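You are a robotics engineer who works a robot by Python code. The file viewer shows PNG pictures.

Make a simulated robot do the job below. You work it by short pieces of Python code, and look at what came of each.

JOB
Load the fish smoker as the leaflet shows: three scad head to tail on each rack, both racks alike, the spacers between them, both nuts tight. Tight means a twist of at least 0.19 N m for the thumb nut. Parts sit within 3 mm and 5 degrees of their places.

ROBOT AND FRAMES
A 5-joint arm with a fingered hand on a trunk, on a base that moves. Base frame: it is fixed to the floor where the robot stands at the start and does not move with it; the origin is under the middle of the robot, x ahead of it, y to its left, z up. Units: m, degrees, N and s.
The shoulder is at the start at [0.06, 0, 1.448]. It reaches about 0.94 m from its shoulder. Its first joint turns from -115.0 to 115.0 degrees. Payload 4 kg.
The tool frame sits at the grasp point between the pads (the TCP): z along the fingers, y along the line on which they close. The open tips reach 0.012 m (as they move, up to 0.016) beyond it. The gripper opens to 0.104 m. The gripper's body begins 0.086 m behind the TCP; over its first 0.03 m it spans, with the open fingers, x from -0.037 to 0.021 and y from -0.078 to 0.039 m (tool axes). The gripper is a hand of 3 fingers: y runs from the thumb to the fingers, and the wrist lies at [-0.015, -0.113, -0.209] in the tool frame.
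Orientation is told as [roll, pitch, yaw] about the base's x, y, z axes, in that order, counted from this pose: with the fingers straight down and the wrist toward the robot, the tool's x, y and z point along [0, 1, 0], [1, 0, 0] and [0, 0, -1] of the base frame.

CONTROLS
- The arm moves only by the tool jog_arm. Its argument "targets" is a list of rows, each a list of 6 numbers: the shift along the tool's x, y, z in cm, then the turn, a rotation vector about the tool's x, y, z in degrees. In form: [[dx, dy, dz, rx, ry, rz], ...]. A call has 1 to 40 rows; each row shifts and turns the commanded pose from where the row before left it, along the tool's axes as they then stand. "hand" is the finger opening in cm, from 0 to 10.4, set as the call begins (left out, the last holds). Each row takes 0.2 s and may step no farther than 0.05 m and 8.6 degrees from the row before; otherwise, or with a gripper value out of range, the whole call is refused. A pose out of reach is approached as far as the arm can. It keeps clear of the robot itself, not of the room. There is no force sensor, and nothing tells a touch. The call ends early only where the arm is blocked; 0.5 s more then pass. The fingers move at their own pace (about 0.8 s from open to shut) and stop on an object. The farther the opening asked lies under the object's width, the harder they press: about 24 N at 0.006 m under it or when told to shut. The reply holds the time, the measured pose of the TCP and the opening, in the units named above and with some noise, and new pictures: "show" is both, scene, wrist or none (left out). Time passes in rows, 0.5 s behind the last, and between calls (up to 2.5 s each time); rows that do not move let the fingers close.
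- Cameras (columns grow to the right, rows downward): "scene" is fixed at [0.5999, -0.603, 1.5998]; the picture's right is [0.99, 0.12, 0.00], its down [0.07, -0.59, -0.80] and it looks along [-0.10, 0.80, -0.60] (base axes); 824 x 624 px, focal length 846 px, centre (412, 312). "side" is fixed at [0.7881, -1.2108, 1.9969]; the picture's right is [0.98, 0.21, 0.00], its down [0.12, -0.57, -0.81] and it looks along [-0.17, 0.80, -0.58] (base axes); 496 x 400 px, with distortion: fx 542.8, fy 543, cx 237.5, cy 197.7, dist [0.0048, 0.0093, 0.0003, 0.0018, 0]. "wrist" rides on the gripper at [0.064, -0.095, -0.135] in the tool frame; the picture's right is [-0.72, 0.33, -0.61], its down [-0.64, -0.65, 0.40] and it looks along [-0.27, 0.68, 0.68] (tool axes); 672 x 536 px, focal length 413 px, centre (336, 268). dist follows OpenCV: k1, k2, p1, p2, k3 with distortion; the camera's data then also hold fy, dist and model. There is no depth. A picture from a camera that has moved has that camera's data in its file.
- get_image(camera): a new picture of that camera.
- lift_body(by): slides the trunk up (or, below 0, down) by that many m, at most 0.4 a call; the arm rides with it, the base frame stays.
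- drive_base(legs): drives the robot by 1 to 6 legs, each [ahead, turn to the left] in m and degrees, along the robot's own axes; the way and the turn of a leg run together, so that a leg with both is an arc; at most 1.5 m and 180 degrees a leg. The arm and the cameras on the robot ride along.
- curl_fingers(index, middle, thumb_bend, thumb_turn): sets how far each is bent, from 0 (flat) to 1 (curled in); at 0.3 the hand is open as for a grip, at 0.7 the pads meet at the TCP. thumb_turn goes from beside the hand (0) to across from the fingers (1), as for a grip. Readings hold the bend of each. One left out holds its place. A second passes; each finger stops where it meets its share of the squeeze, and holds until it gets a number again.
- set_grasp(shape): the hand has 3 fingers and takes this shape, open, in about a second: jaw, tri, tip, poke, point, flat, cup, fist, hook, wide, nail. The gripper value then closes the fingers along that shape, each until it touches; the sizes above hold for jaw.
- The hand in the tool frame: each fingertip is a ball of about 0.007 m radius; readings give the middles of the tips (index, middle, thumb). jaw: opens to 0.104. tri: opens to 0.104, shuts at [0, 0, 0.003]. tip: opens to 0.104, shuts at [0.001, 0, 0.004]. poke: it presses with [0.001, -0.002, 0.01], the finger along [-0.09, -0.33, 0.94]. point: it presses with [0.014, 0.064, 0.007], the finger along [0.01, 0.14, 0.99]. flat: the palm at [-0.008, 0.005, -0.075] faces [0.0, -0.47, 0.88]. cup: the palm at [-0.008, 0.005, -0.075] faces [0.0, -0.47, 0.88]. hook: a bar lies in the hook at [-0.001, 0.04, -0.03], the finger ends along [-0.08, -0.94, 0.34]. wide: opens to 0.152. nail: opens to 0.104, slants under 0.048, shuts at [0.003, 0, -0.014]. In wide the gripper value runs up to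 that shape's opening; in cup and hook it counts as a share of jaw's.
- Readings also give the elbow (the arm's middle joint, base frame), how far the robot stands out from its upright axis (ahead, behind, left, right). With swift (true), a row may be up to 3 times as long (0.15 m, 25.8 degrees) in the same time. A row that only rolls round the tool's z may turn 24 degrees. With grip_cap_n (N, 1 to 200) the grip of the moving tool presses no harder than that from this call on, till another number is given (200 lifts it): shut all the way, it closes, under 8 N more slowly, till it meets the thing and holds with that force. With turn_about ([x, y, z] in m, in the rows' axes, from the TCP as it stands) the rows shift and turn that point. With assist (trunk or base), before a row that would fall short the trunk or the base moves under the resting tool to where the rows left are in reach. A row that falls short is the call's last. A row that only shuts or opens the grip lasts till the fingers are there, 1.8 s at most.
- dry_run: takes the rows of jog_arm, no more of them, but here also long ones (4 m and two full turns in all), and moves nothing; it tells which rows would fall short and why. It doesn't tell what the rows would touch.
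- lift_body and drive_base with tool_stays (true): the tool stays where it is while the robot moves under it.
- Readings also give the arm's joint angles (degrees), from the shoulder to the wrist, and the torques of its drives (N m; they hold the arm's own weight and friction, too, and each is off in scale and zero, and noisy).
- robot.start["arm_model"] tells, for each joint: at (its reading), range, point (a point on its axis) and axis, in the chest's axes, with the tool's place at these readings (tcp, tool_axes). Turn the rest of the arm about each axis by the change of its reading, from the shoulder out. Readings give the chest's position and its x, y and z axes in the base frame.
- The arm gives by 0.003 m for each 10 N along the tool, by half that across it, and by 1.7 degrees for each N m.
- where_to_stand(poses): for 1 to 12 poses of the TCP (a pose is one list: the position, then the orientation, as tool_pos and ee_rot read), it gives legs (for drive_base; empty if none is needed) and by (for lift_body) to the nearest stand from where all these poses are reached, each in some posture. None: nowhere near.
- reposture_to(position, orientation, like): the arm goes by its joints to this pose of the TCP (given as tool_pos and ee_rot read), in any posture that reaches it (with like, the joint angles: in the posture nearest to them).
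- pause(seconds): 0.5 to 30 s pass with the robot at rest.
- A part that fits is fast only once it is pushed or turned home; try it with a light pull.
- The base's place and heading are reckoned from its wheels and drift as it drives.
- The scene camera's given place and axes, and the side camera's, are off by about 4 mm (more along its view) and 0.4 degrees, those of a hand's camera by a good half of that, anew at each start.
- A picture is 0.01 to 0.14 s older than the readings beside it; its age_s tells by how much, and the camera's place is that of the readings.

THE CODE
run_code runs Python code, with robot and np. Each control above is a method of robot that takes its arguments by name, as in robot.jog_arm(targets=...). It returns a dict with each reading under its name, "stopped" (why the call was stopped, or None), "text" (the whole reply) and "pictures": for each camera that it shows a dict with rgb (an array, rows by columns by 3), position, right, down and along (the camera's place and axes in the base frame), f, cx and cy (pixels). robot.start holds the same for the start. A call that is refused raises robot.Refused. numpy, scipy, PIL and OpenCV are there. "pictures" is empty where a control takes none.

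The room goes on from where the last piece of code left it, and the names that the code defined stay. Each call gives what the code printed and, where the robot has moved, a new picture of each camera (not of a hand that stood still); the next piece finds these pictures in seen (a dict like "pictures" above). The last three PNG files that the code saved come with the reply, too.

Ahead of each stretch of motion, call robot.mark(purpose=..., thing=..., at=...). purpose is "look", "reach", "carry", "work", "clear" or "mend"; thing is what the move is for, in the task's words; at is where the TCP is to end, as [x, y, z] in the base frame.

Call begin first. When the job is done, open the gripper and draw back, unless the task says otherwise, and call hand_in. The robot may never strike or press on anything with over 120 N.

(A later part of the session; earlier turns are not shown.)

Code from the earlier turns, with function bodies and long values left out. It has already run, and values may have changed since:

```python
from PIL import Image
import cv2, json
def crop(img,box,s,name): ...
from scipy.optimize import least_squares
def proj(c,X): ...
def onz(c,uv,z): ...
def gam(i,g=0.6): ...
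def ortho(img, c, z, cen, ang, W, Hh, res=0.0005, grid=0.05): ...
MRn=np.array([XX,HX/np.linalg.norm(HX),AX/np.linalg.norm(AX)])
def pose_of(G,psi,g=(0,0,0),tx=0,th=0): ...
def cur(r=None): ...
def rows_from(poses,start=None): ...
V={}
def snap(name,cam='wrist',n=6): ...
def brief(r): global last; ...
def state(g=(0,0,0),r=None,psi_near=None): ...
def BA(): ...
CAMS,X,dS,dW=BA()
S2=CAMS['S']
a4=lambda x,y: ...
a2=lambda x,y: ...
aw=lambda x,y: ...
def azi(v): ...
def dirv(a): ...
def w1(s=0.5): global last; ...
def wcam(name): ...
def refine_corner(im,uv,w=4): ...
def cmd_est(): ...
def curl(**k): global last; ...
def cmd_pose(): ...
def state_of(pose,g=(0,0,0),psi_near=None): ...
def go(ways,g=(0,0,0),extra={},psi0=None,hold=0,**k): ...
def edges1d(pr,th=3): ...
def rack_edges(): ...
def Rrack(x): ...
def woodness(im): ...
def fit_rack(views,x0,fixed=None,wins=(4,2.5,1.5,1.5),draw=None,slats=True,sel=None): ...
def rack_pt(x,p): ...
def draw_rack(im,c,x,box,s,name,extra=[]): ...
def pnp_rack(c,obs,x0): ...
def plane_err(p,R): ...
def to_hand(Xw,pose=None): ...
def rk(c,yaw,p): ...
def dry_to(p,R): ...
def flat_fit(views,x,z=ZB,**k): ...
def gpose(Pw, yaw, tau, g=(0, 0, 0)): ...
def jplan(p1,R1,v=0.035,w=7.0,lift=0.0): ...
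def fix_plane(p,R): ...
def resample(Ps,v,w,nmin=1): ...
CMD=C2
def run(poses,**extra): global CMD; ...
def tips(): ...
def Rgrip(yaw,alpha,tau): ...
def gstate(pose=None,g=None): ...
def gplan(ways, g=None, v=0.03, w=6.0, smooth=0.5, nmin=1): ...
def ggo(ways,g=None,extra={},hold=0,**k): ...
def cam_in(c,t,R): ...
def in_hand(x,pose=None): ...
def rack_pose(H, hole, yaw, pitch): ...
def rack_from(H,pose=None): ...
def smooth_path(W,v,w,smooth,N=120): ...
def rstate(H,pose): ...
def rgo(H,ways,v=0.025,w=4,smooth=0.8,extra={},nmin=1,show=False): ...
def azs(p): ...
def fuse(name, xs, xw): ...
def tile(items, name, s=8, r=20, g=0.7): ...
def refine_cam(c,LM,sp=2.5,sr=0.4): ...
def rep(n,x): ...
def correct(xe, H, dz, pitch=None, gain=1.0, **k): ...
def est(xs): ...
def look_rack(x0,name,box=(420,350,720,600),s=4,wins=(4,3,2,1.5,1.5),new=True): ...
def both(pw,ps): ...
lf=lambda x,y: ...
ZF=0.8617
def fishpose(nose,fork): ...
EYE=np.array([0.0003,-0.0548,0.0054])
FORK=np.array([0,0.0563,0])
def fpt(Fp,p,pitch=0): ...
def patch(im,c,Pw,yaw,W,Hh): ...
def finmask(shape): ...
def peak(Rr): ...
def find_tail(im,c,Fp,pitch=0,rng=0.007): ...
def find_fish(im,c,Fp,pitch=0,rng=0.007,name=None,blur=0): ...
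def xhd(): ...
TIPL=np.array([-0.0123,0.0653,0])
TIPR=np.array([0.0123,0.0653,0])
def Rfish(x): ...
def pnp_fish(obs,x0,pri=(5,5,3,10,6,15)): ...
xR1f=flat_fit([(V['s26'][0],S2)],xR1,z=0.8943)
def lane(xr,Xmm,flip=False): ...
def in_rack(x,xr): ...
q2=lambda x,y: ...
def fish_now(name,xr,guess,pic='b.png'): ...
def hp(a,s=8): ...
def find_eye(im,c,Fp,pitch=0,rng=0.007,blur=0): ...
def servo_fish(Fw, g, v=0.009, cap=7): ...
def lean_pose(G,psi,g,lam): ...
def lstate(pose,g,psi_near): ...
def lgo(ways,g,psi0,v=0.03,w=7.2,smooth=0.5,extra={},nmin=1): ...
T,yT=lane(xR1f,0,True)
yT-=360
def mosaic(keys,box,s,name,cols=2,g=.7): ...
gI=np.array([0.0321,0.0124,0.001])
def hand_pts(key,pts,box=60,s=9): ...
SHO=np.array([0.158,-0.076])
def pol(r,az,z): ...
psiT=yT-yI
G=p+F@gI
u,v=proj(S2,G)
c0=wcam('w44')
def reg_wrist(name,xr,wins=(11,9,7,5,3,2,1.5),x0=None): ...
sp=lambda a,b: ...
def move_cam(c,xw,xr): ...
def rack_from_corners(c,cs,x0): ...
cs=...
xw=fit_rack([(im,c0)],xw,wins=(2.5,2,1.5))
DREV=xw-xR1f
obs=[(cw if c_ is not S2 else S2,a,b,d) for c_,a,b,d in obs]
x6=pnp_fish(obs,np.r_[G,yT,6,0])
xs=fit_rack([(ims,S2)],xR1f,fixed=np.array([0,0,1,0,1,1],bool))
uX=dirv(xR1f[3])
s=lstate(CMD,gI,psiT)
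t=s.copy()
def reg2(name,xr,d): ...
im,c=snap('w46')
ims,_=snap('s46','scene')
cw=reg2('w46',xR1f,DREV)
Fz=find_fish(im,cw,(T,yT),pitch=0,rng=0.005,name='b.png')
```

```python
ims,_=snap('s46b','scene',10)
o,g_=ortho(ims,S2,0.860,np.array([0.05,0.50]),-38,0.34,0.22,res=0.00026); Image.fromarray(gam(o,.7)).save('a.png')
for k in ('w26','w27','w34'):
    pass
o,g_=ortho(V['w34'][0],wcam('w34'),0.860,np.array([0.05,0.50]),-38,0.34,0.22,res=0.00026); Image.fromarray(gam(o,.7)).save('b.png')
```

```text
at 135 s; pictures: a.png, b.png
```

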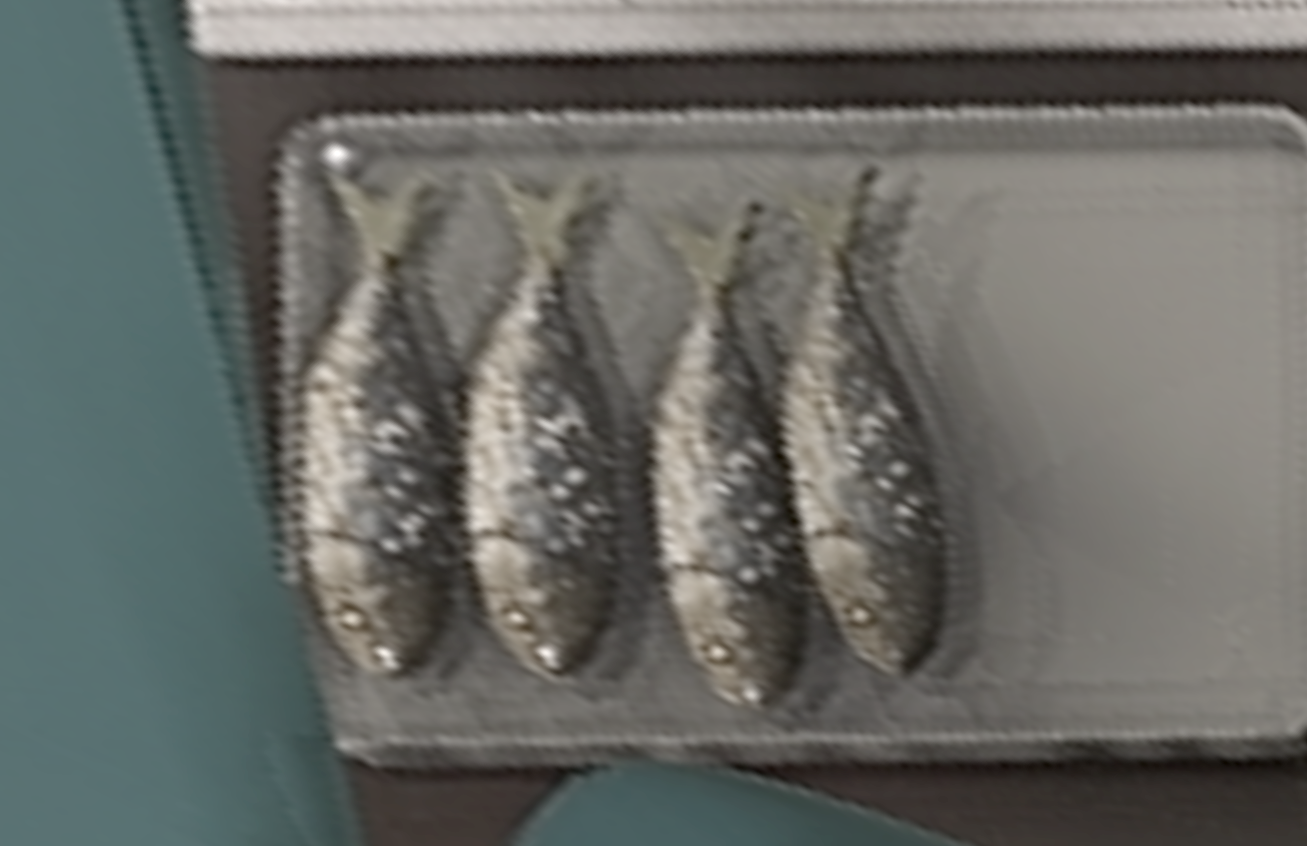

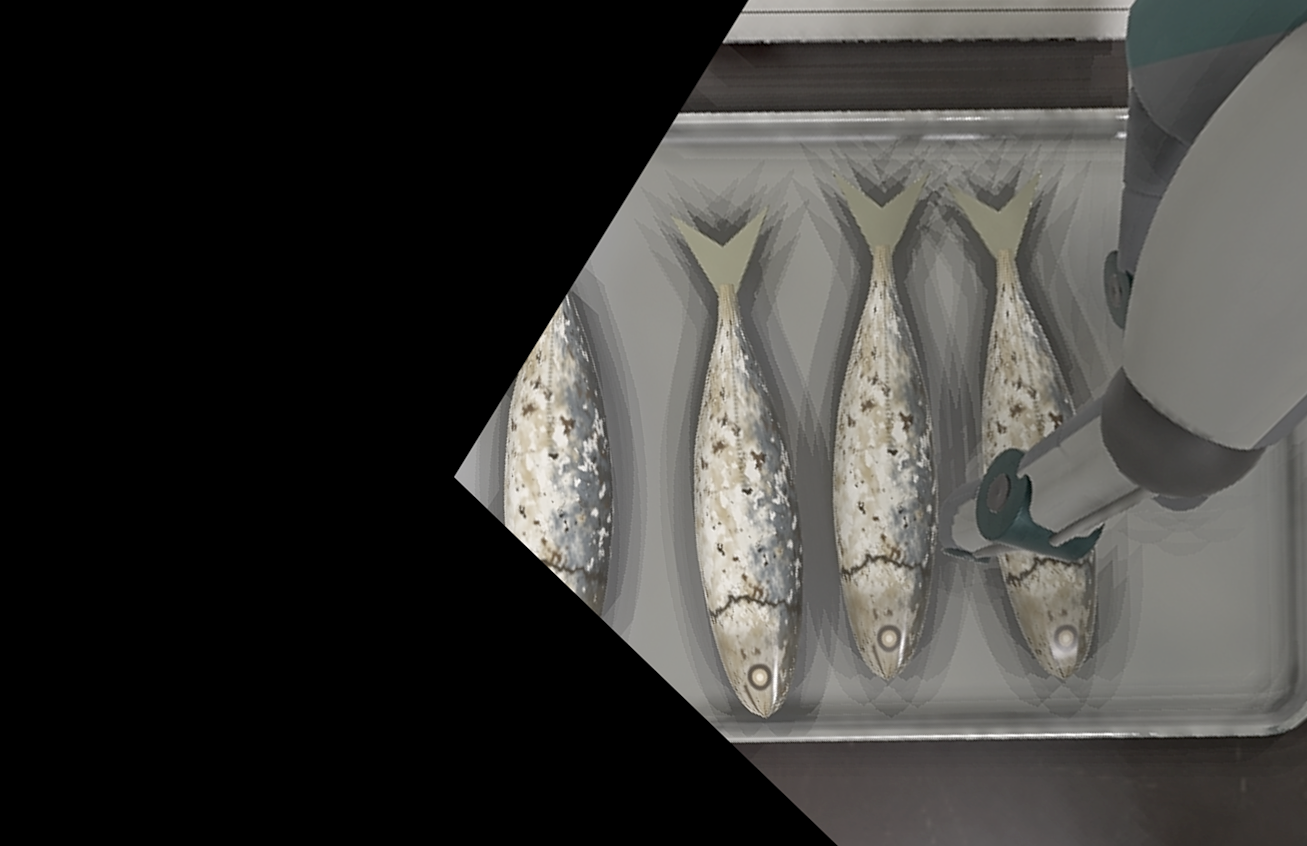

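```python
bl=onz(S2,np.array([143,186.]),0.850); br=onz(S2,np.array([290,277.]),0.850); e=(br-bl)/np.linalg.norm(br-bl)
def on_plane(c,uv,P0,n):
    a=onz(c,np.array(uv,float),0.5); o=np.array(c['position']); d=a-o; return o+d*((P0-o)@n)/(d@n)
tr=on_plane(S2,(353,89),br,e); tl=on_plane(S2,(192,24),bl,e); print(bl.round(3),br.round(3),tr.round(3),tl.round(3),azi(e))
LEAF=np.array([bl+(br-bl)*a+(tr-br)*b for a in np.linspace(0,1,30) for b in np.linspace(0,1,30)])
o_,f_=ortho(ims,S2,0.860,np.array([0.05,0.50]),-38,0.34,0.22,res=0.00026)
FF={}
for k,(n_,fk) in {3:((895,672),(828,213)),4:((750,705),(712,243)),5:((553,677),(542,215)),6:((388,673),(378,212))}.items():
    a,b=f_(*n_),f_(*fk); yaw=azi(b-a); cen=a+dirv(yaw)*0.0655; cen[2]=ZF
    FF[k]=find_fish(ims,S2,(cen,yaw),blur=2.5,rng=0.004)
F4=find_fish(V['w43'][0],wcam('w43'),FF[4],rng=0.005); F3=find_fish(V['w43'][0],wcam('w43'),FF[3],rng=0.005)
# hand hull points in the hand frame (mm)
HULL=np.array([(5,0,8),(5,20,5),(-11,37,-2),(5,45,-3),(-18,50,-20),(-20,70,-55),(15,70,-55),(-25,70,-75),(57,-3,-10),(50,-12,-3),(52,-8,-30),(40,-20,-70),(-35,40,-110),(90,5,-165),(75,25,-165),(75,-15,-165),(-40,0,-190),(0,45,-190),(0,-45,-190)])*1e-3
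ROD=np.array([[0.75,0.16,z] for z in np.linspace(0.86,1.035,20)])
POSTS=np.array([[*X[k][:2],z] for k in('pL','pR') for z in np.linspace(0.89,0.9535,12)])
def clear(poses,extra=[],obs=None):
    pts=np.vstack([HULL]+[np.atleast_2d(e) for e in extra]); out={}
    for nm,O in (obs or dict(leaf=LEAF,rod=ROD,posts=POSTS)).items():
        d=[np.linalg.norm((p+pts@(R@MRn.T).T)[:,None]-O[None],axis=2).min() for p,R in poses]; out[nm]=(round(1000*min(d),1),int(np.argmin(d)))
    return out
gRev=np.array([0.0255,-0.017,-0.0022])
psi4=F4[1]+180-4
s=lstate(CMD,(0,0,0),-150); print(s.round(4))
P4=pose_of(F4[0],psi4,gRev)[0]; print(P4,psi4,azs(P4),np.linalg.norm(P4[:2]-SHO))
ways=[[*(s[:3]-0.002*uX+[0,0,0.02]),s[3],9],[*(s[:3]+[-0.005,0,0.07]),s[3]+3,7],pol(0.51,20,1.0)+[-85,3],pol(0.475,45,1.0)+[20,0],pol(0.47,72,0.985)+[125,0],pol(0.52,94,0.95)+[psi4-15,0],[P4[0],P4[1],P4[2]+0.035,psi4,0]]
D=smooth_path([s]+ways,0.03,13,0.5,N=200); poses=resample([lean_pose(a[:3],a[3],(0,0,0),a[4]) for a in D],0.03,13,1); print(len(poses),clear(poses))
```

```text
[-0.057  0.713  0.85 ] [0.282 0.458 0.85 ] [0.37  0.576 1.114] [0.036 0.836 1.112] -36.99697518808574
fish [0.0932 0.464  0.8617] 59.57 scores 0.73 0.79 len 105.2 of 105.9
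fish [0.0614 0.4773 0.8617] 55.95 scores 0.67 0.74 len 105.3 of 105.9
fish [0.0295 0.5134 0.8617] 50.97 scores 0.63 0.68 len 104.8 of 105.9
fish [-0.0038  0.539   0.8617] 50.72 scores 0.64 0.72 len 104.4 of 105.9
fish [0.0612 0.4781 0.8617] 57.08 scores 0.73 0.88 len 106.1 of 105.9
fish [0.0933 0.4647 0.8617] 60.44 scores 0.67 0.87 len 106.0 of 105.9
[   0.6925    0.0322    0.8954 -149.1795    9.    ]
[0.0306 0.4798 0.8595] 233.0779657021574 103.08645724180857 0.5702494851014606
36 {'leaf': (np.float64(102.5), 23), 'rod': (np.float64(77.0), 8), 'posts': (np.float64(30.6), 0)}
at 135 s; pictures: none, as the robot has not moved
```

```python
def _run(poses,**extra):
    global CMD
    rows=rows_from(poses,CMD); A=np.array(rows); k=3 if extra.get('swift') else 1
    assert np.linalg.norm(A[:,:3],axis=1).max()<=5*k and np.linalg.norm(A[:,3:],axis=1).max()<=8.6*k,(np.linalg.norm(A[:,:3],axis=1).max(),np.linalg.norm(A[:,3:],axis=1).max())
    assert len(rows)<=40,len(rows)
    d=robot.dry_run(targets=rows)
    assert d['text'].startswith('every row'),d['text']
    r=robot.jog_arm(targets=rows,**extra); brief(r)
    if r['stopped']: print(r['text']); CMD=cmd_pose()
    else: CMD=poses[-1]
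    return r
# slower first rows straight up off the fish
up=[lean_pose(s[:3]-0.002*uX*min(1,k)+[0,0,dz],s[3],(0,0,0),9) for k,dz in((1,0.005),(2,0.015))]
ways2=[[*(s[:3]+[-0.005,0,0.07]),s[3]+3,7]]+ways[2:]
D=smooth_path([[*(s[:3]-0.002*uX+[0,0,0.015]),s[3],9]]+ways2,0.03,13,0.5,N=200); poses=up+resample([lean_pose(a[:3],a[3],(0,0,0),a[4]) for a in D],0.03,13,1)
print(len(poses),clear(poses))
robot.mark(purpose='reach',thing='scad 3 for the right lane',at=[float(v) for v in P4])
run(poses,swift=True,grip_cap_n=200)
curl(thumb_bend=0.70,thumb_turn=0.65)
im,c=snap('w47'); ims,_=snap('s47','scene')
```

```text
37 {'leaf': (np.float64(101.5), 24), 'rod': (np.float64(75.8), 9), 'posts': (np.float64(29.8), 0)}
t 142.5 stopped None pos [0.0319, 0.4795, 0.8963] rot [0.2, 36.9, -126.9] q [-91.0, 52.8, 0.0, 84.3, 0.0, 43.0, -126.2] tq [0.34, -15.36, -0.62, -6.41, 0.03, 0.01, -0.04]
  bend [0.73, 1.0, 0.62, 0.78] xhd [[4.7, 0.1, -1.2], [-10.1, 28.8, -49.8], [35.2, -15.6, -12.5]]
curl {'thumb_bend': 0.7, 'thumb_turn': 0.65} 
 143.5 [0.73, 1.0, 0.71, 0.71] [[4.7, 0.1, -1.2], [-10.1, 28.8, -49.8], [42.8, -6.0, -8.3]] 0.0244 None
at 144 s; pictures: scene, wrist, side
```

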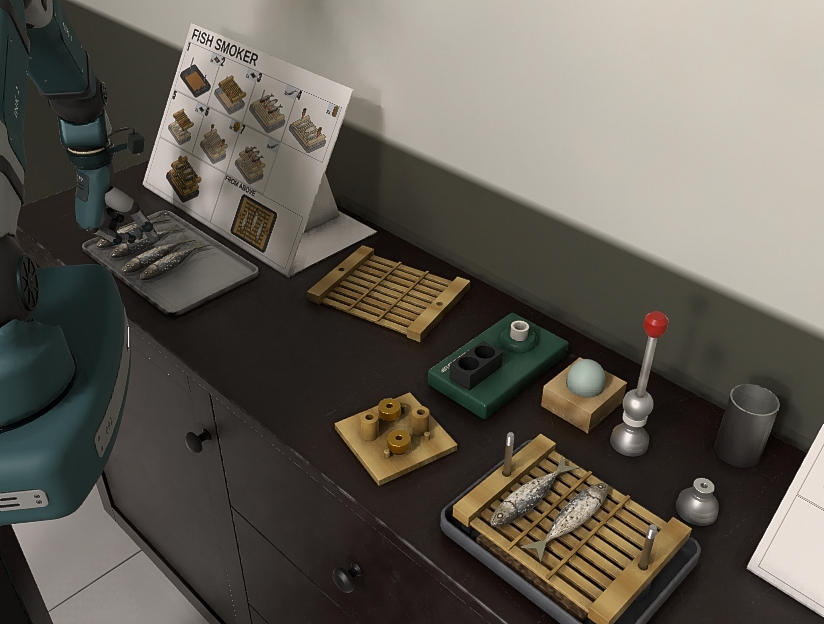

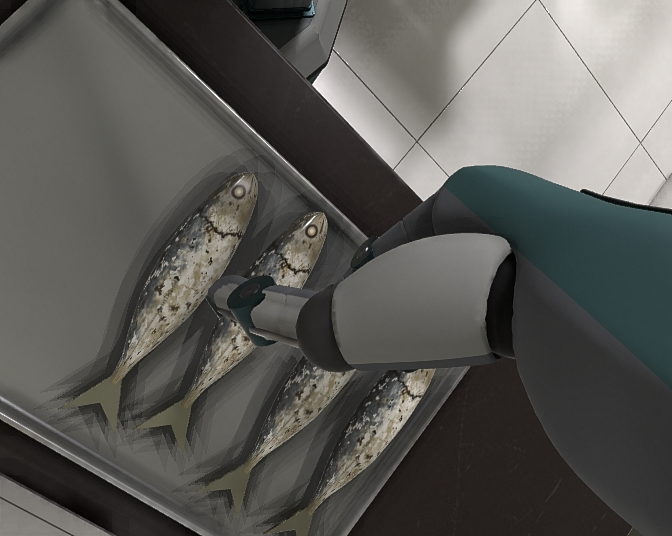

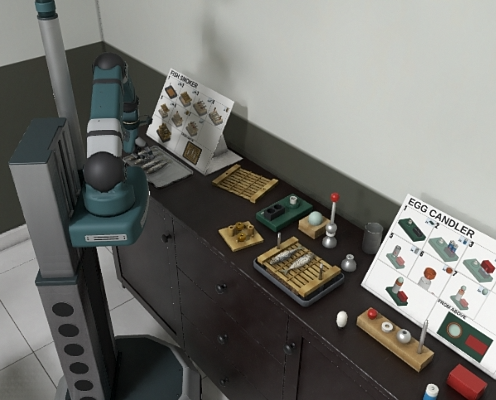

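```python
c=wcam('w47')
for k,(e_,fk) in {3:((238,191),(101,404)),4:((311,231),(170,424))}.items():
    a=onz(c,np.array(e_,float),ZF+0.0054); b=onz(c,np.array(fk,float),ZF); yaw=azi(b-a); cen=b-dirv(yaw)*0.0563
    Fk=find_fish(im,c,(cen,yaw),rng=0.004,name='b.png'); print(k,(to_hand(Fk[0])*1000).round(1),Fk[1]+180-psi4)
    if k==4: F4w=Fk
    else: F3w=Fk
print(((F4w[0]-F4[0])*1000).round(1))
p,R=cur(); F=R@MRn.T
o,f_=ortho(im,c,ZF,(p+F@np.array([0.02,0,0]))[:2],psi4+90,0.2,0.17,res=0.00018); o=gam(o,.7).copy()
def px(q): return (int(o.shape[1]/2+(q[0]-20)/0.18),int(o.shape[0]/2+q[1]/0.18))
for q,r in (((5,0),7),((5,20),7.5),((5,42),7.5),((-11,37),7.5),((45,-4),7)): cv2.circle(o,px(q),int(r/0.18),(255,0,0),1)
Image.fromarray(o).save('a.png')
# placed fish as seen by the scene camera
for Xm,fl in((-50,False),(0,True)):
    Fz=find_fish(ims,S2,lane(xR1f,Xm,fl),blur=2,rng=0.004); print(in_rack(np.r_[Fz[0],Fz[1],0,0],xR1f)[:2])
```

```text
fish [0.0876 0.4623 0.8617] 60.52 scores 0.72 0.89 len 105.4 of 105.9
3 [ 54.8 -19.3  34.2] 7.437438931454608
fish [0.0557 0.4756 0.8617] 57.21 scores 0.75 0.87 len 105.5 of 105.9
4 [ 21.3 -10.7  34.1] 4.1369229148122315
[-5.5 -2.5  0. ]
fish [0.6588 0.0287 0.8918] 49.89 scores 0.75 0.89 len 105.7 of 105.9
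(array([-51. ,   0.3,   0. ]), np.float64(-2.7))
fish [ 0.6986 -0.0018  0.8918] -128.28 scores 0.72 0.94 len 106.3 of 105.9
(array([-0.8,  0.3,  0. ]), np.float64(-0.9))
at 144 s; pictures: b.png, a.png
```

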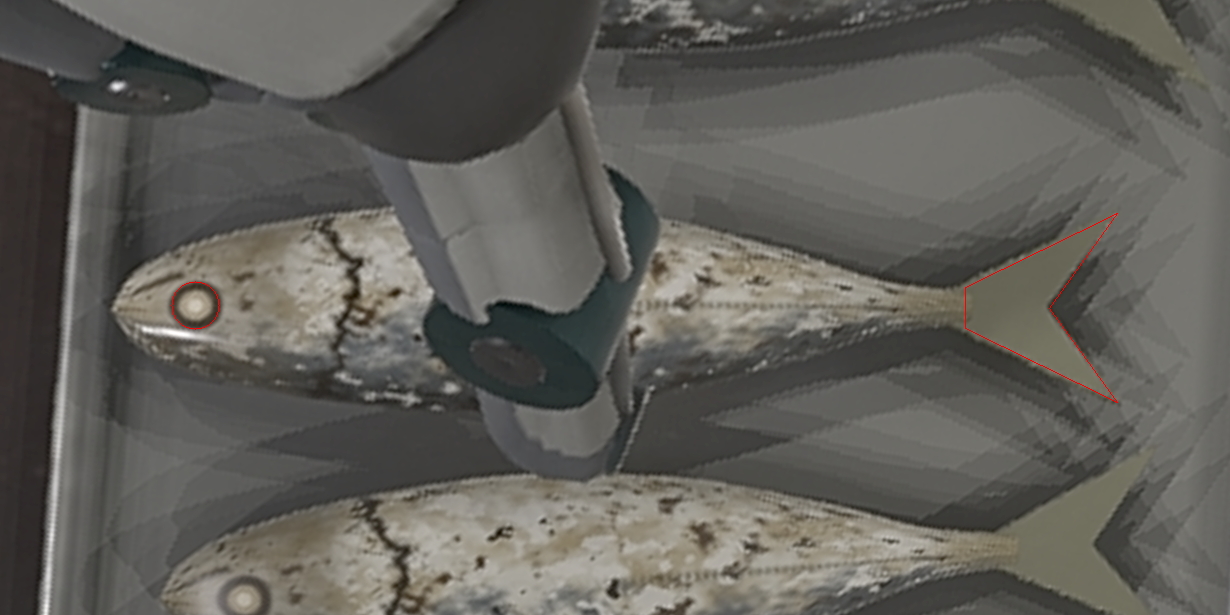

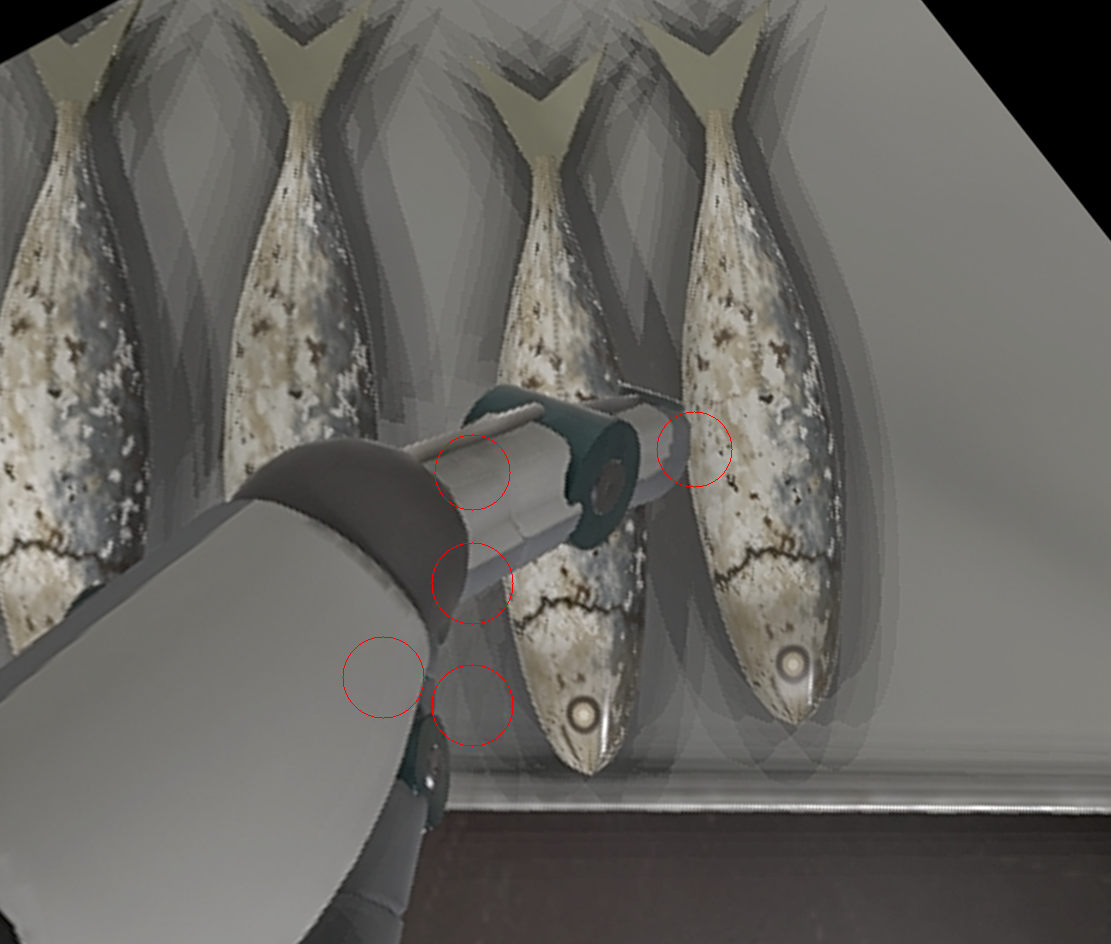

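```python
gRev=np.array([0.0253,-0.022,-0.0022])
s=state_of(CMD,gRev,psi4); m=state(gRev,psi_near=psi4); t=s[:4].copy(); t[:2]+=F4w[0][:2]-m[:2]; t[2]=ZF
go([[t[0],t[1],ZF+0.02,t[3]],t],g=gRev,v=0.010,extra=dict(grip_cap_n=10))
im,c=snap('w48'); c=wcam('w48'); Fq=find_fish(im,c,F4w,rng=0.005,name='b.png'); print('in hand',(to_hand(Fq[0])*1000).round(1),'moved',((Fq[0]-F4w[0])*1000).round(1))
Fq3=find_fish(im,c,F3w,rng=0.005); print('#3 moved',((Fq3[0]-F3w[0])*1000).round(1))
```

```text
t 145.0 stopped None pos [0.0226, 0.4738, 0.8596] rot [0.2, 36.9, -126.9] q [-92.1, 56.7, 0.0, 83.9, 0.0, 39.6, -125.0] tq [0.26, -15.17, -0.96, -6.72, 0.05, 0.12, -0.02]
  bend [0.74, 1.0, 0.72, 0.73] xhd [[4.7, 0.1, -1.2], [-10.1, 28.8, -49.8], [44.5, -2.6, -8.6]]
  state [  0.056    0.4761   0.8618 232.9798  -0.1004   0.1599] want [  0.0541   0.4755   0.8617 233.078    0.       0.    ]
fish [0.0534 0.4797 0.8617] 54.83 scores 0.73 0.9 len 105.4 of 105.9
in hand [ 21.  -23.2  -2.1] moved [-2.4  4.   0. ]
fish [0.0886 0.4625 0.8617] 60.53 scores 0.73 0.9 len 105.3 of 105.9
#3 moved [0.9 0.2 0. ]
at 145 s; pictures: scene, wrist, side, b.png
```

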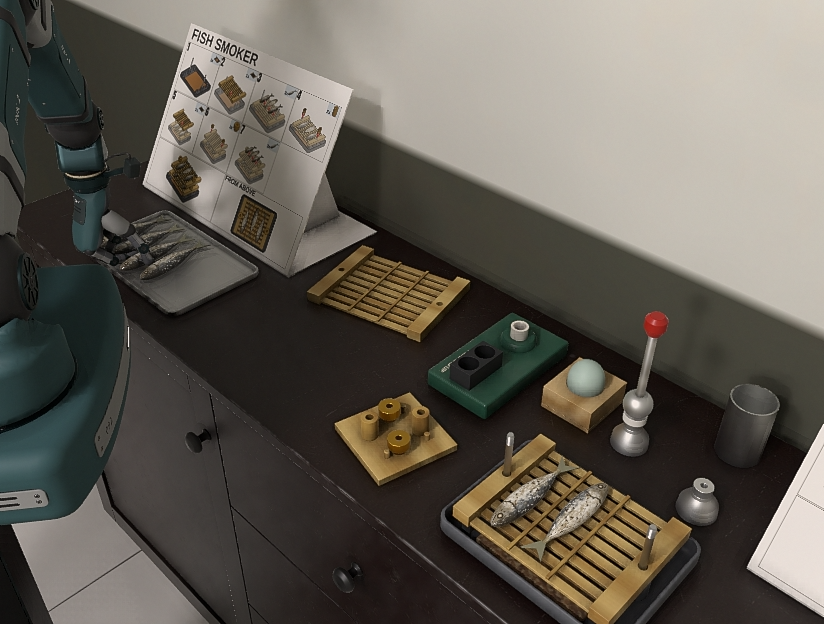

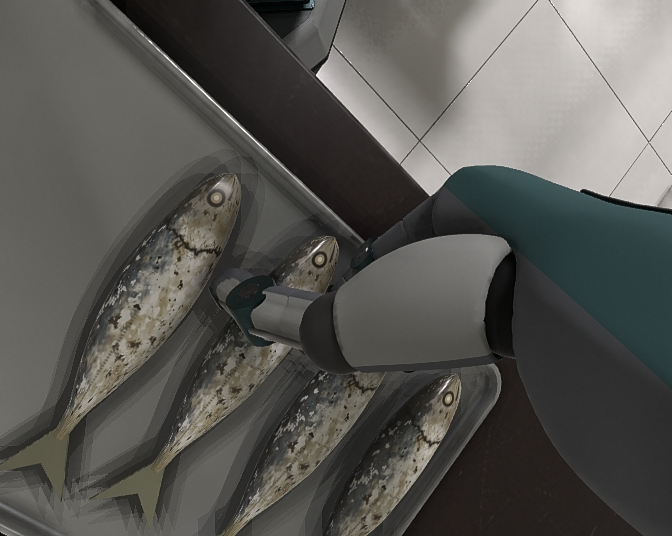

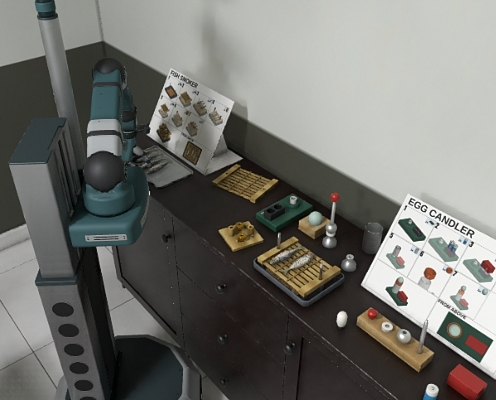

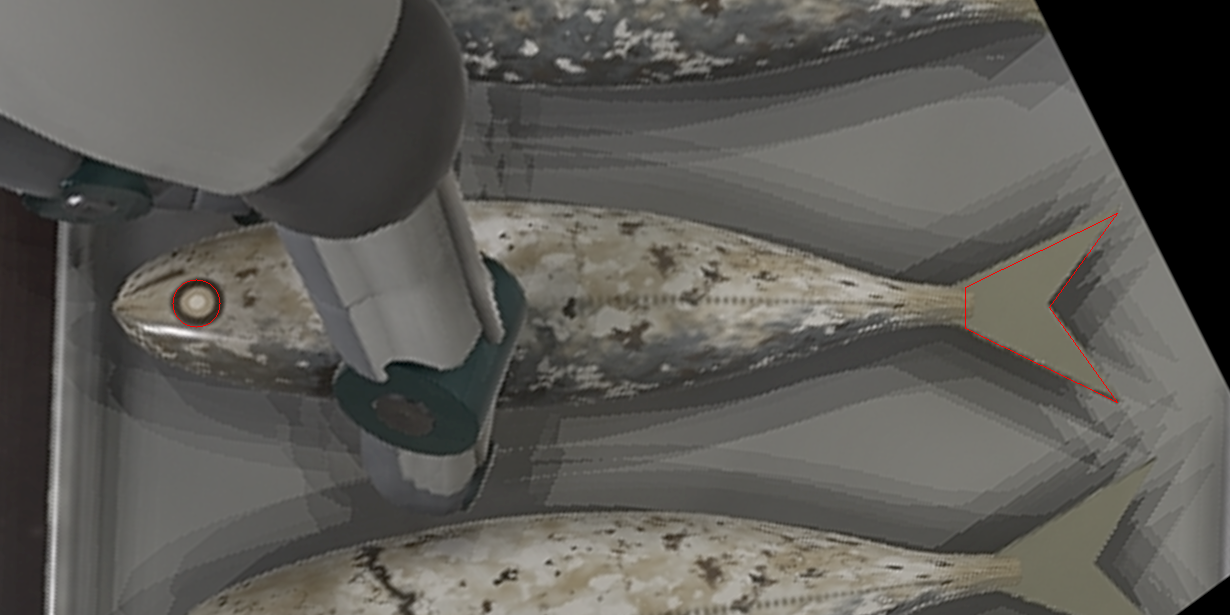

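```python
curl(thumb_bend=0.72,thumb_turn=0.77)
im,c=snap('w49'); c=wcam('w49')
def best_fish(im,c,cen_of,yaws,rng=0.007,name=None):
    import io,contextlib
    best=None
    for y in yaws:
        with contextlib.redirect_stdout(io.StringIO()):
            Fz=find_fish(im,c,(cen_of(y),y),rng=rng); s1=find_eye(im,c,Fz,0,0.002,0)[1]; s2=find_tail(im,c,Fz,0,0.002)[1]
        if best is None or s1+s2>best[0]: best=(s1+s2,Fz)
    return find_fish(im,c,best[1],rng=0.003,name=name)
p,R=cur(); F=R@MRn.T; pin=p+F@np.array([0.02,-0.004,0]); pin[2]=ZF
print((xhd()*1000).round(1))
```

```text
curl {'thumb_bend': 0.72, 'thumb_turn': 0.77} 
 146.2 [0.73, 1.0, 0.72, 0.78] [[5.2, 1.2, -0.6], [-10.1, 28.8, -49.8], [37.7, -4.8, -6.4]] 0.0189 None
[[  5.2   1.2  -0.6]
 [-10.1  28.8 -49.8]
 [ 37.7  -4.8  -6.4]]
at 146 s; pictures: scene, wrist, side
```

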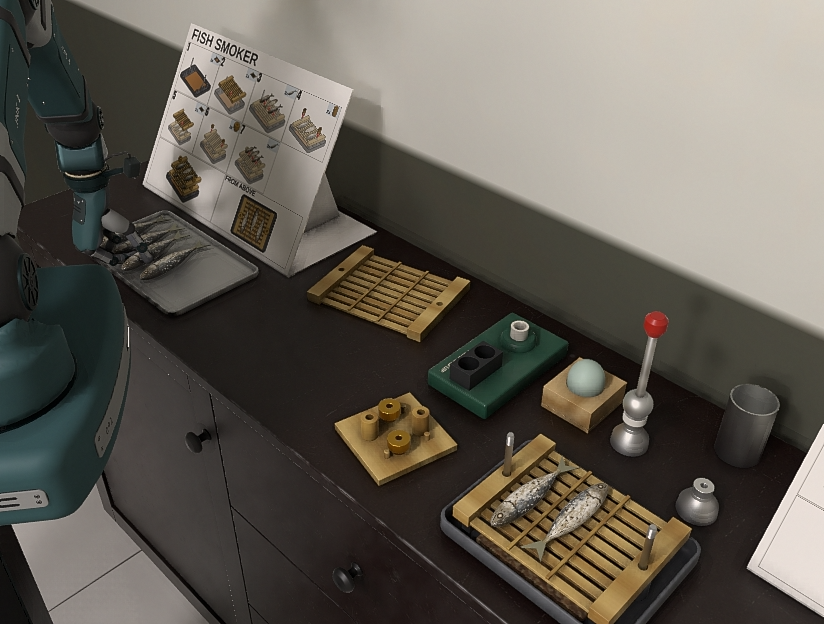

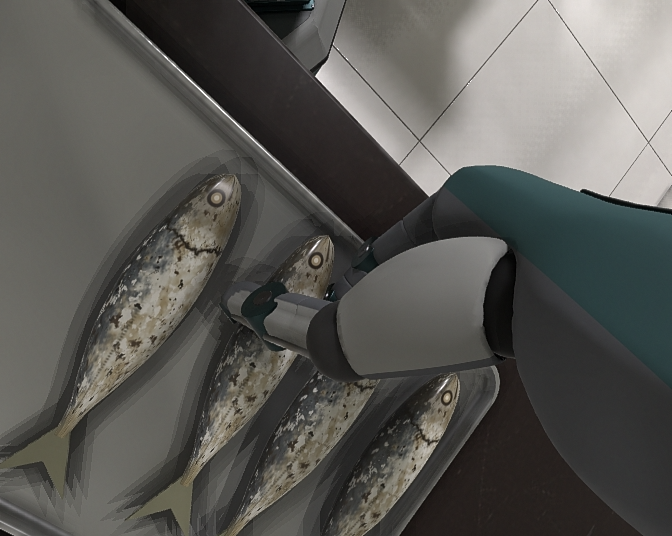

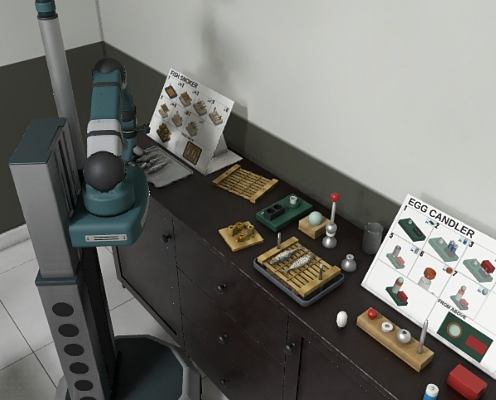

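```python
def by_picks(im,c,eye,fork,z,name=None,pitch=0):
    a=onz(c,np.array(eye,float),z+0.0054); b=onz(c,np.array(fork,float),z); yaw=azi(b-a); return find_fish(im,c,(b-dirv(yaw)*0.0563,yaw),rng=0.004,name=name,pitch=pitch)
Fq=by_picks(im,c,(316,260),(171,509),ZF); g0=to_hand(Fq[0]); print((g0*1000).round(1),Fq[1]+180-psi4)
TR,yR=lane(xR1f,50)
robot.mark(purpose='carry',thing='scad 3 to the right lane of the lower rack',at=[0.735,-0.03,0.893])
s=state_of(CMD,(0,0,0),psi4)
go([[s[0]+0.001,s[1],s[2]+0.022,s[3]-2]],v=0.009)
im,c=snap('w50'); c=wcam('w50')
p,R=cur(); F=R@MRn.T
for dz in (0.001,0.003,0.005):
    Fz=find_fish(im,c,(p+F@(g0+[0,0,dz]),Fq[1]-2),rng=0.005,name='b.png' if dz==0.003 else None); print(dz,(to_hand(Fz[0])*1000).round(1),Fz[1]+180-state(psi_near=psi4)[3])
```

```text
fish [0.0477 0.4845 0.8617] 62.67 scores 0.76 0.88 len 105.6 of 105.9
[ 14.5 -23.9  -1. ] 9.590091646758083
t 147.0 stopped None pos [0.0223, 0.4733, 0.8815] rot [0.2, 36.9, -128.9] q [-92.0, 54.2, 0.0, 84.4, 0.0, 41.6, -123.2] tq [0.55, -15.47, -0.65, -6.89, 0.08, 0.18, -0.03]
  bend [0.72, 1.0, 0.71, 0.78] xhd [[4.7, 2.2, 1.5], [-10.1, 28.8, -49.8], [36.5, -2.1, -5.6]]
  state [  0.0223   0.4733   0.8815 230.9798  -0.1004   0.1599] want [  0.0217   0.4732   0.8815 231.078    0.       0.    ]
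fish [0.049  0.4824 0.8815] 59.3 scores 0.74 0.88 len 105.6 of 105.9
0.001 [ 15.  -23.8   0. ] 8.31813798999056
fish [0.0488 0.483  0.8795] 59.28 scores 0.74 0.88 len 106.9 of 105.9
0.003 [ 14.4 -24.2   2. ] 8.30285034368083
fish [0.0486 0.4837 0.8775] 59.28 scores 0.74 0.87 len 108.2 of 105.9
0.005 [ 13.9 -24.6   4. ] 8.297032267757118
at 147 s; pictures: scene, wrist, side, b.png
```

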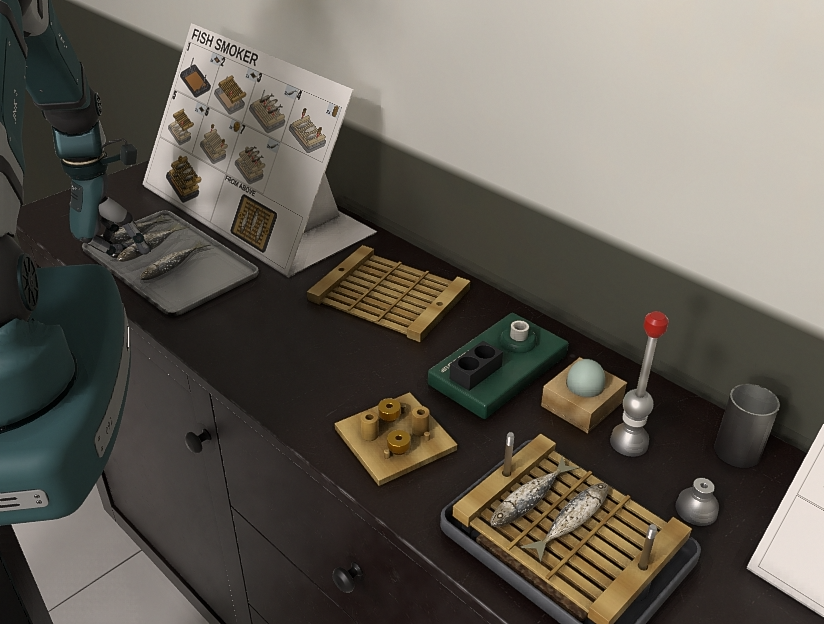

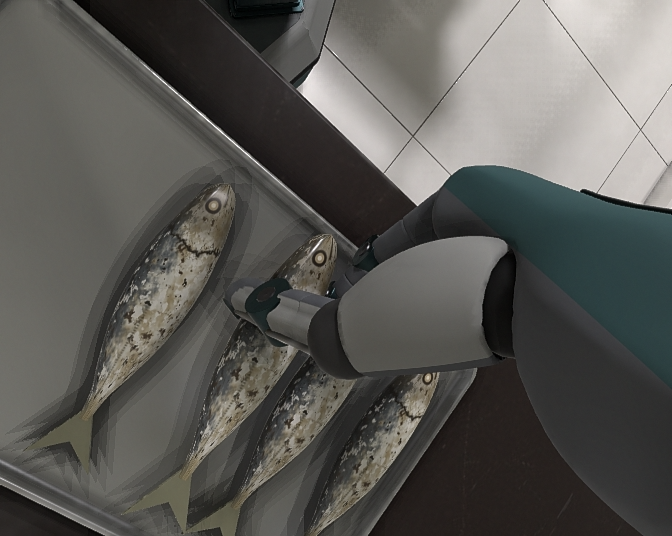

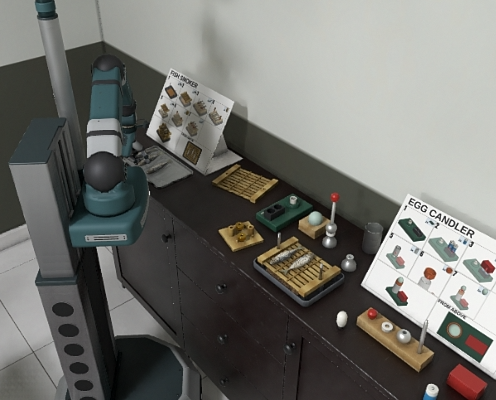

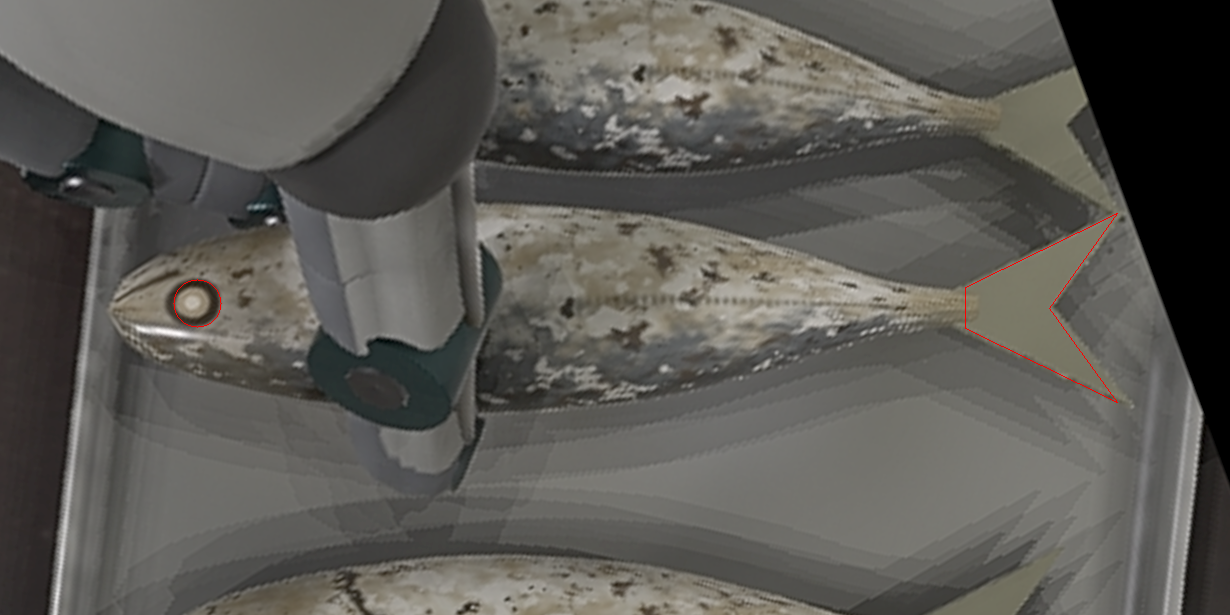

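```python
gI=np.array([0.015,-0.0238,0.0003]); yI=8.3
dF=np.array([np.sin(np.radians(yI)),np.cos(np.radians(yI)),0]); fishpts=np.array([gI+dF*d+[0,0,0.004] for d in np.linspace(-0.066,0.066,12)])
psiT=yR+180-yI-360
gP=np.array([0.02,0,0])
def hand_at(G,psi,lam,g,g2=gP):
    p,R=lean_pose(np.array(G),psi,g,lam); return list(p+R@MRn.T@g2)+[psi,lam]
# wrist-camera frame is 3 mm off along the hand: allow for it
s=lstate(CMD,gP,psi4); LAM=6
ways=[pol(0.555,100,0.915)+[215,0],pol(0.50,82,0.94)+[135,0],pol(0.48,55,0.965)+[30,0],pol(0.50,28,0.99)+[-70,2],pol(0.545,8,0.99)+[-128,5],hand_at(TR+[0,0,0.06],psiT,LAM,gI),hand_at(TR+[0,0,0.014],psiT,LAM,gI)]
D=smooth_path([s]+ways,0.03,13,0.5,N=200); poses=resample([lean_pose(a[:3],a[3],gP,a[4]) for a in D],0.03,13,1)
HULL0=HULL.copy(); HULL=np.vstack([HULL[[0,1,2,3,4,5,6,7]],np.array([(44,-2,-6),(46,0,-25),(42,-5,-50),(35,-12,-75)])*1e-3,HULL[12:]])
print(len(poses),clear(poses,[fishpts]),psiT,azs(TR)-psiT)
p,R=lean_pose(TR,psiT,gI,LAM); F=R@MRn.T
for nm,q in (('index',(4.7,2,1.5)),('dip',(5,20,-2)),('ipip',(5,42,-9)),('mpip',(-11,37,-10)),('thumb',(36.5,-2,-5.6)),('thumb open',(44,-8,-12)),('thumb ip',(37,8,-22))):
    print(nm,((p+F@np.array(q)*1e-3-xR1f[:3])@Rrack(xR1f)*1000).round(1))
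```

```text
36 {'leaf': (np.float64(54.8), 11), 'rod': (np.float64(62.6), 29), 'posts': (np.float64(21.0), 35)} -135.67966237024794 139.84538684018196
index [ 36.1 -24.   -1. ]
dip [ 34.1 -41.6   3.9]
ipip [ 31.6 -62.8  12.6]
mpip [ 16.6 -55.5  14.3]
thumb [ 68.6 -24.3   3.6]
thumb open [ 77.4 -19.    8.9]
thumb ip [ 69.  -33.1  20.6]
at 147 s; pictures: none, as the robot has not moved
```

```python
LAM=2
ways=[pol(0.555,100,0.915)+[215,0],pol(0.50,82,0.94)+[135,0],pol(0.48,55,0.965)+[30,0],pol(0.50,28,0.99)+[-70,1],pol(0.545,8,0.99)+[-128,2],hand_at(TR+[0.001,0.001,0.06],psiT,LAM,gI),hand_at(TR+[0.001,0.001,0.015],psiT,LAM,gI)]
D=smooth_path([s]+ways,0.03,12,0.5,N=200); poses=resample([lean_pose(a[:3],a[3],gP,a[4]) for a in D],0.03,12,1)
print(len(poses),clear(poses,[fishpts]))
run(poses,swift=True)
im,c=snap('w51'); ims,_=snap('s51','scene')
p,R=cur(); F=R@MRn.T; G=p+F@gI; print(G.round(4),TR.round(4))
u,v=proj(S2,G); crop(gam(ims,.7),(int(u-110),int(v-90),int(u+110),int(v+70)),6,'a.png')
```

```text
37 {'leaf': (np.float64(54.2), 11), 'rod': (np.float64(62.4), 30), 'posts': (np.float64(23.0), 36)}
t 154.9 stopped None pos [0.7107, -0.0377, 0.9083] rot [-1.7, 35.4, -136.6] q [12.9, 46.7, 0.0, 94.0, 0.0, 41.3, 138.4] tq [0.09, -14.74, -0.77, -6.39, 0.03, -0.08, -0.02]
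  bend [0.72, 1.0, 0.71, 0.78] xhd [[4.7, 2.2, 1.5], [-10.1, 28.8, -49.8], [36.5, -2.1, -5.6]]
[ 0.7382 -0.0318  0.907 ] [ 0.7388 -0.0329  0.8918]
at 155 s; pictures: scene, wrist, side, a.png
```

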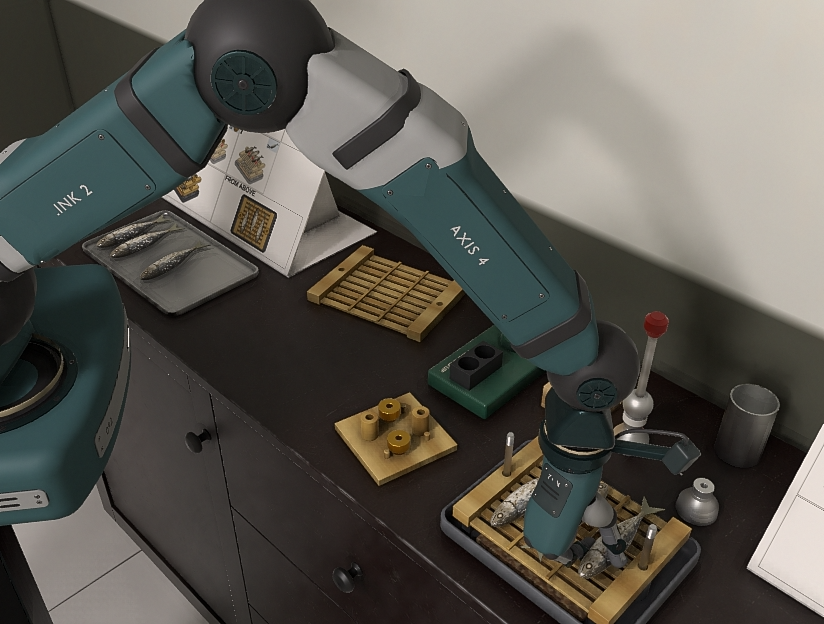

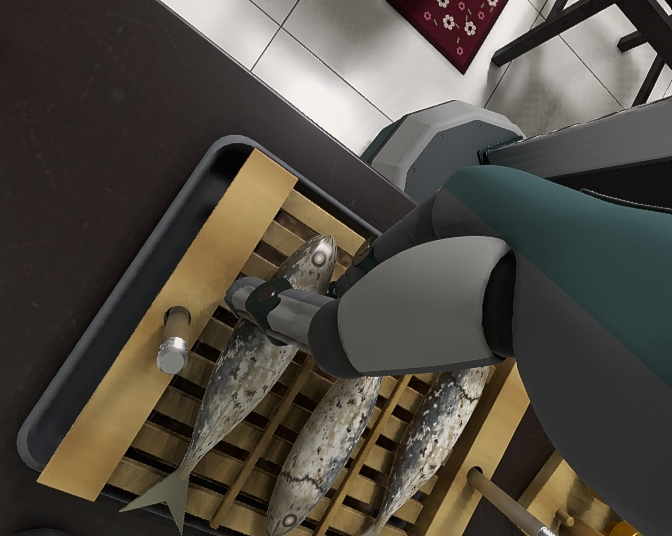

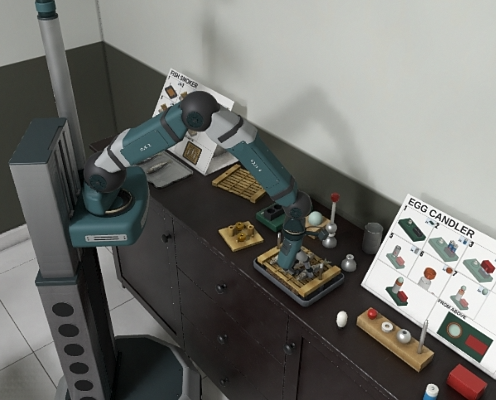

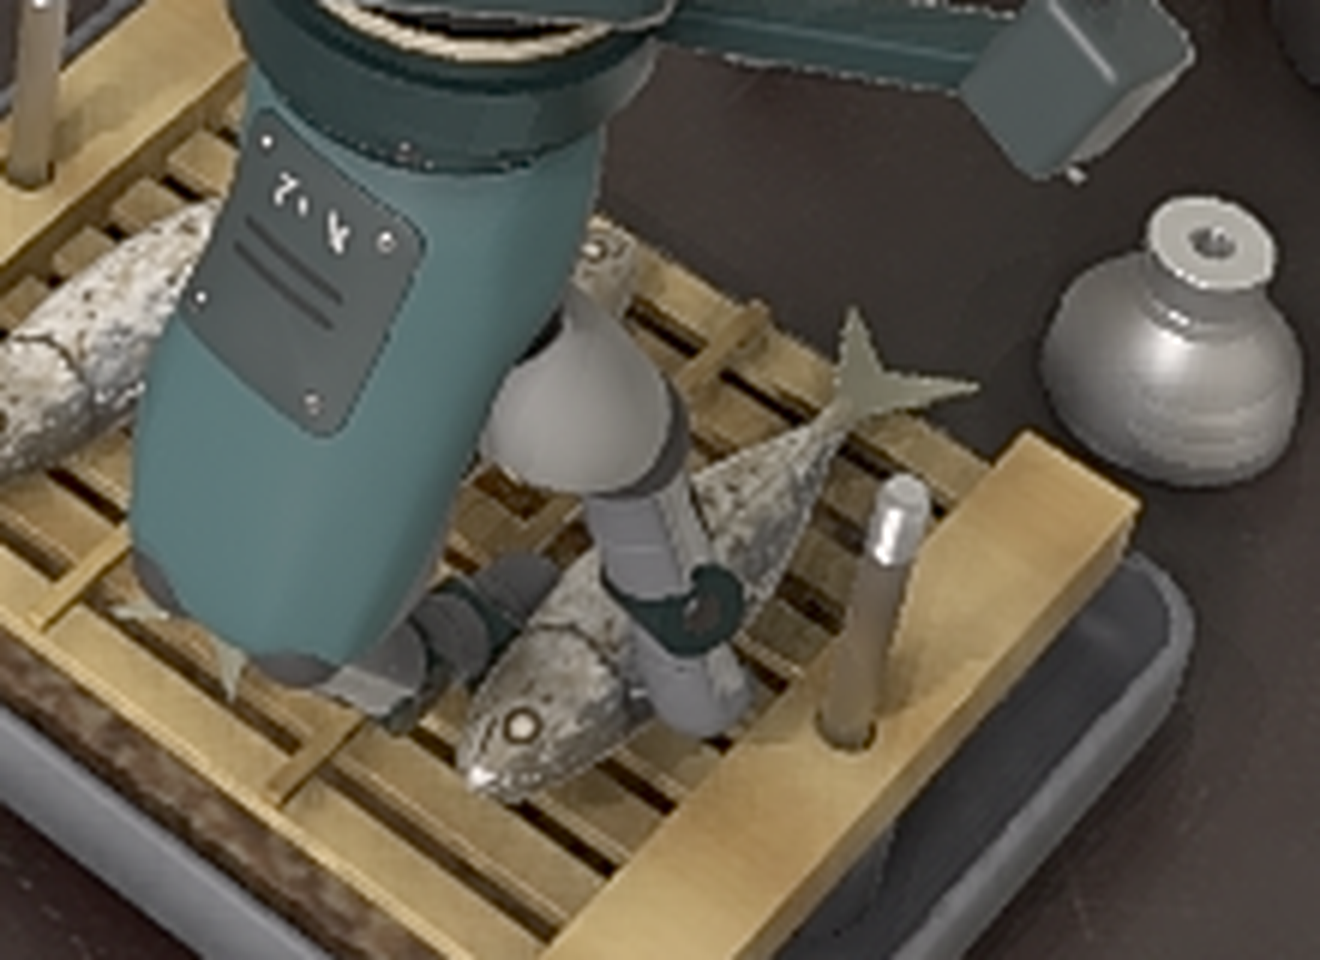

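```python
c0=wcam('w51'); o=np.array([int(u-110),int(v-90)])
cs=[((98.5,-76,0),(255,148)),((76.5,-76,0),(297.5,179)),((98.5,76,0),(37,481)),((76.5,76,0),(95,501)),((87.5,0,0),(177,317)),((-87.5,0,0),(475,476))]
xw=rack_from_corners(c0,cs,xR1f); xw=fit_rack([(im,c0)],xw,wins=(3,2,1.5)); DREV=xw-xR1f; print((DREV*[1e3,1e3,1e3,1,1,1]).round(2))
cw=move_cam(c0,xw,xR1f); draw_rack(im,cw,xR1f,(0,0,672,536),2,'a.png')
obs=[(cw,EYE,np.array([319.3,258.3]),.5),(cw,FORK,np.array([167,502.5]),.7),(cw,TIPR,np.array([120,511.5]),1),
     (S2,EYE,sp(520,727),.5),(S2,FORK,sp(884,372),.6),(S2,TIPL,sp(854,308),.8),(S2,TIPR,sp(980,386),.8)]
x6=pnp_fish(obs,np.r_[G,yR,0,0]); print(x6.round(4),in_rack(x6,xR1f))
Fz=find_fish(im,cw,(x6[:3],x6[3]),pitch=x6[4],rng=0.003,name='b.png'); print(in_rack(np.r_[Fz[0],Fz[1],0,0],xR1f))
```

```text
corner res [-0.3  0.2  0.3  0.1 -0.3 -0.5 -0.6 -0.   0.7  0.7  0.4 -0.6] [-6.28  0.14  0.54  0.03  0.05  0.71]
rack fit n [129] med 0.1
[-6.15  0.41  1.09  0.02 -0.44  0.03]
res [ 0.2  0.3 -1.6 -1.6  1.5  0.4  0.4  0.2  0.6 -1.  -0.  -1.4 -1.  -1.4]
[ 0.7448 -0.0326  0.9056 51.9322  0.5073  0.451 ] (array([54.6,  3.8, 13.8]), np.float64(-0.7), array([0.5, 0.5]))
fish [ 0.7449 -0.0327  0.9056] 51.77 scores 0.73 0.86 len 105.2 of 105.9
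(array([54.7,  3.8, 13.8]), np.float64(-0.9), array([0., 0.]))
at 155 s; pictures: a.png, b.png
```

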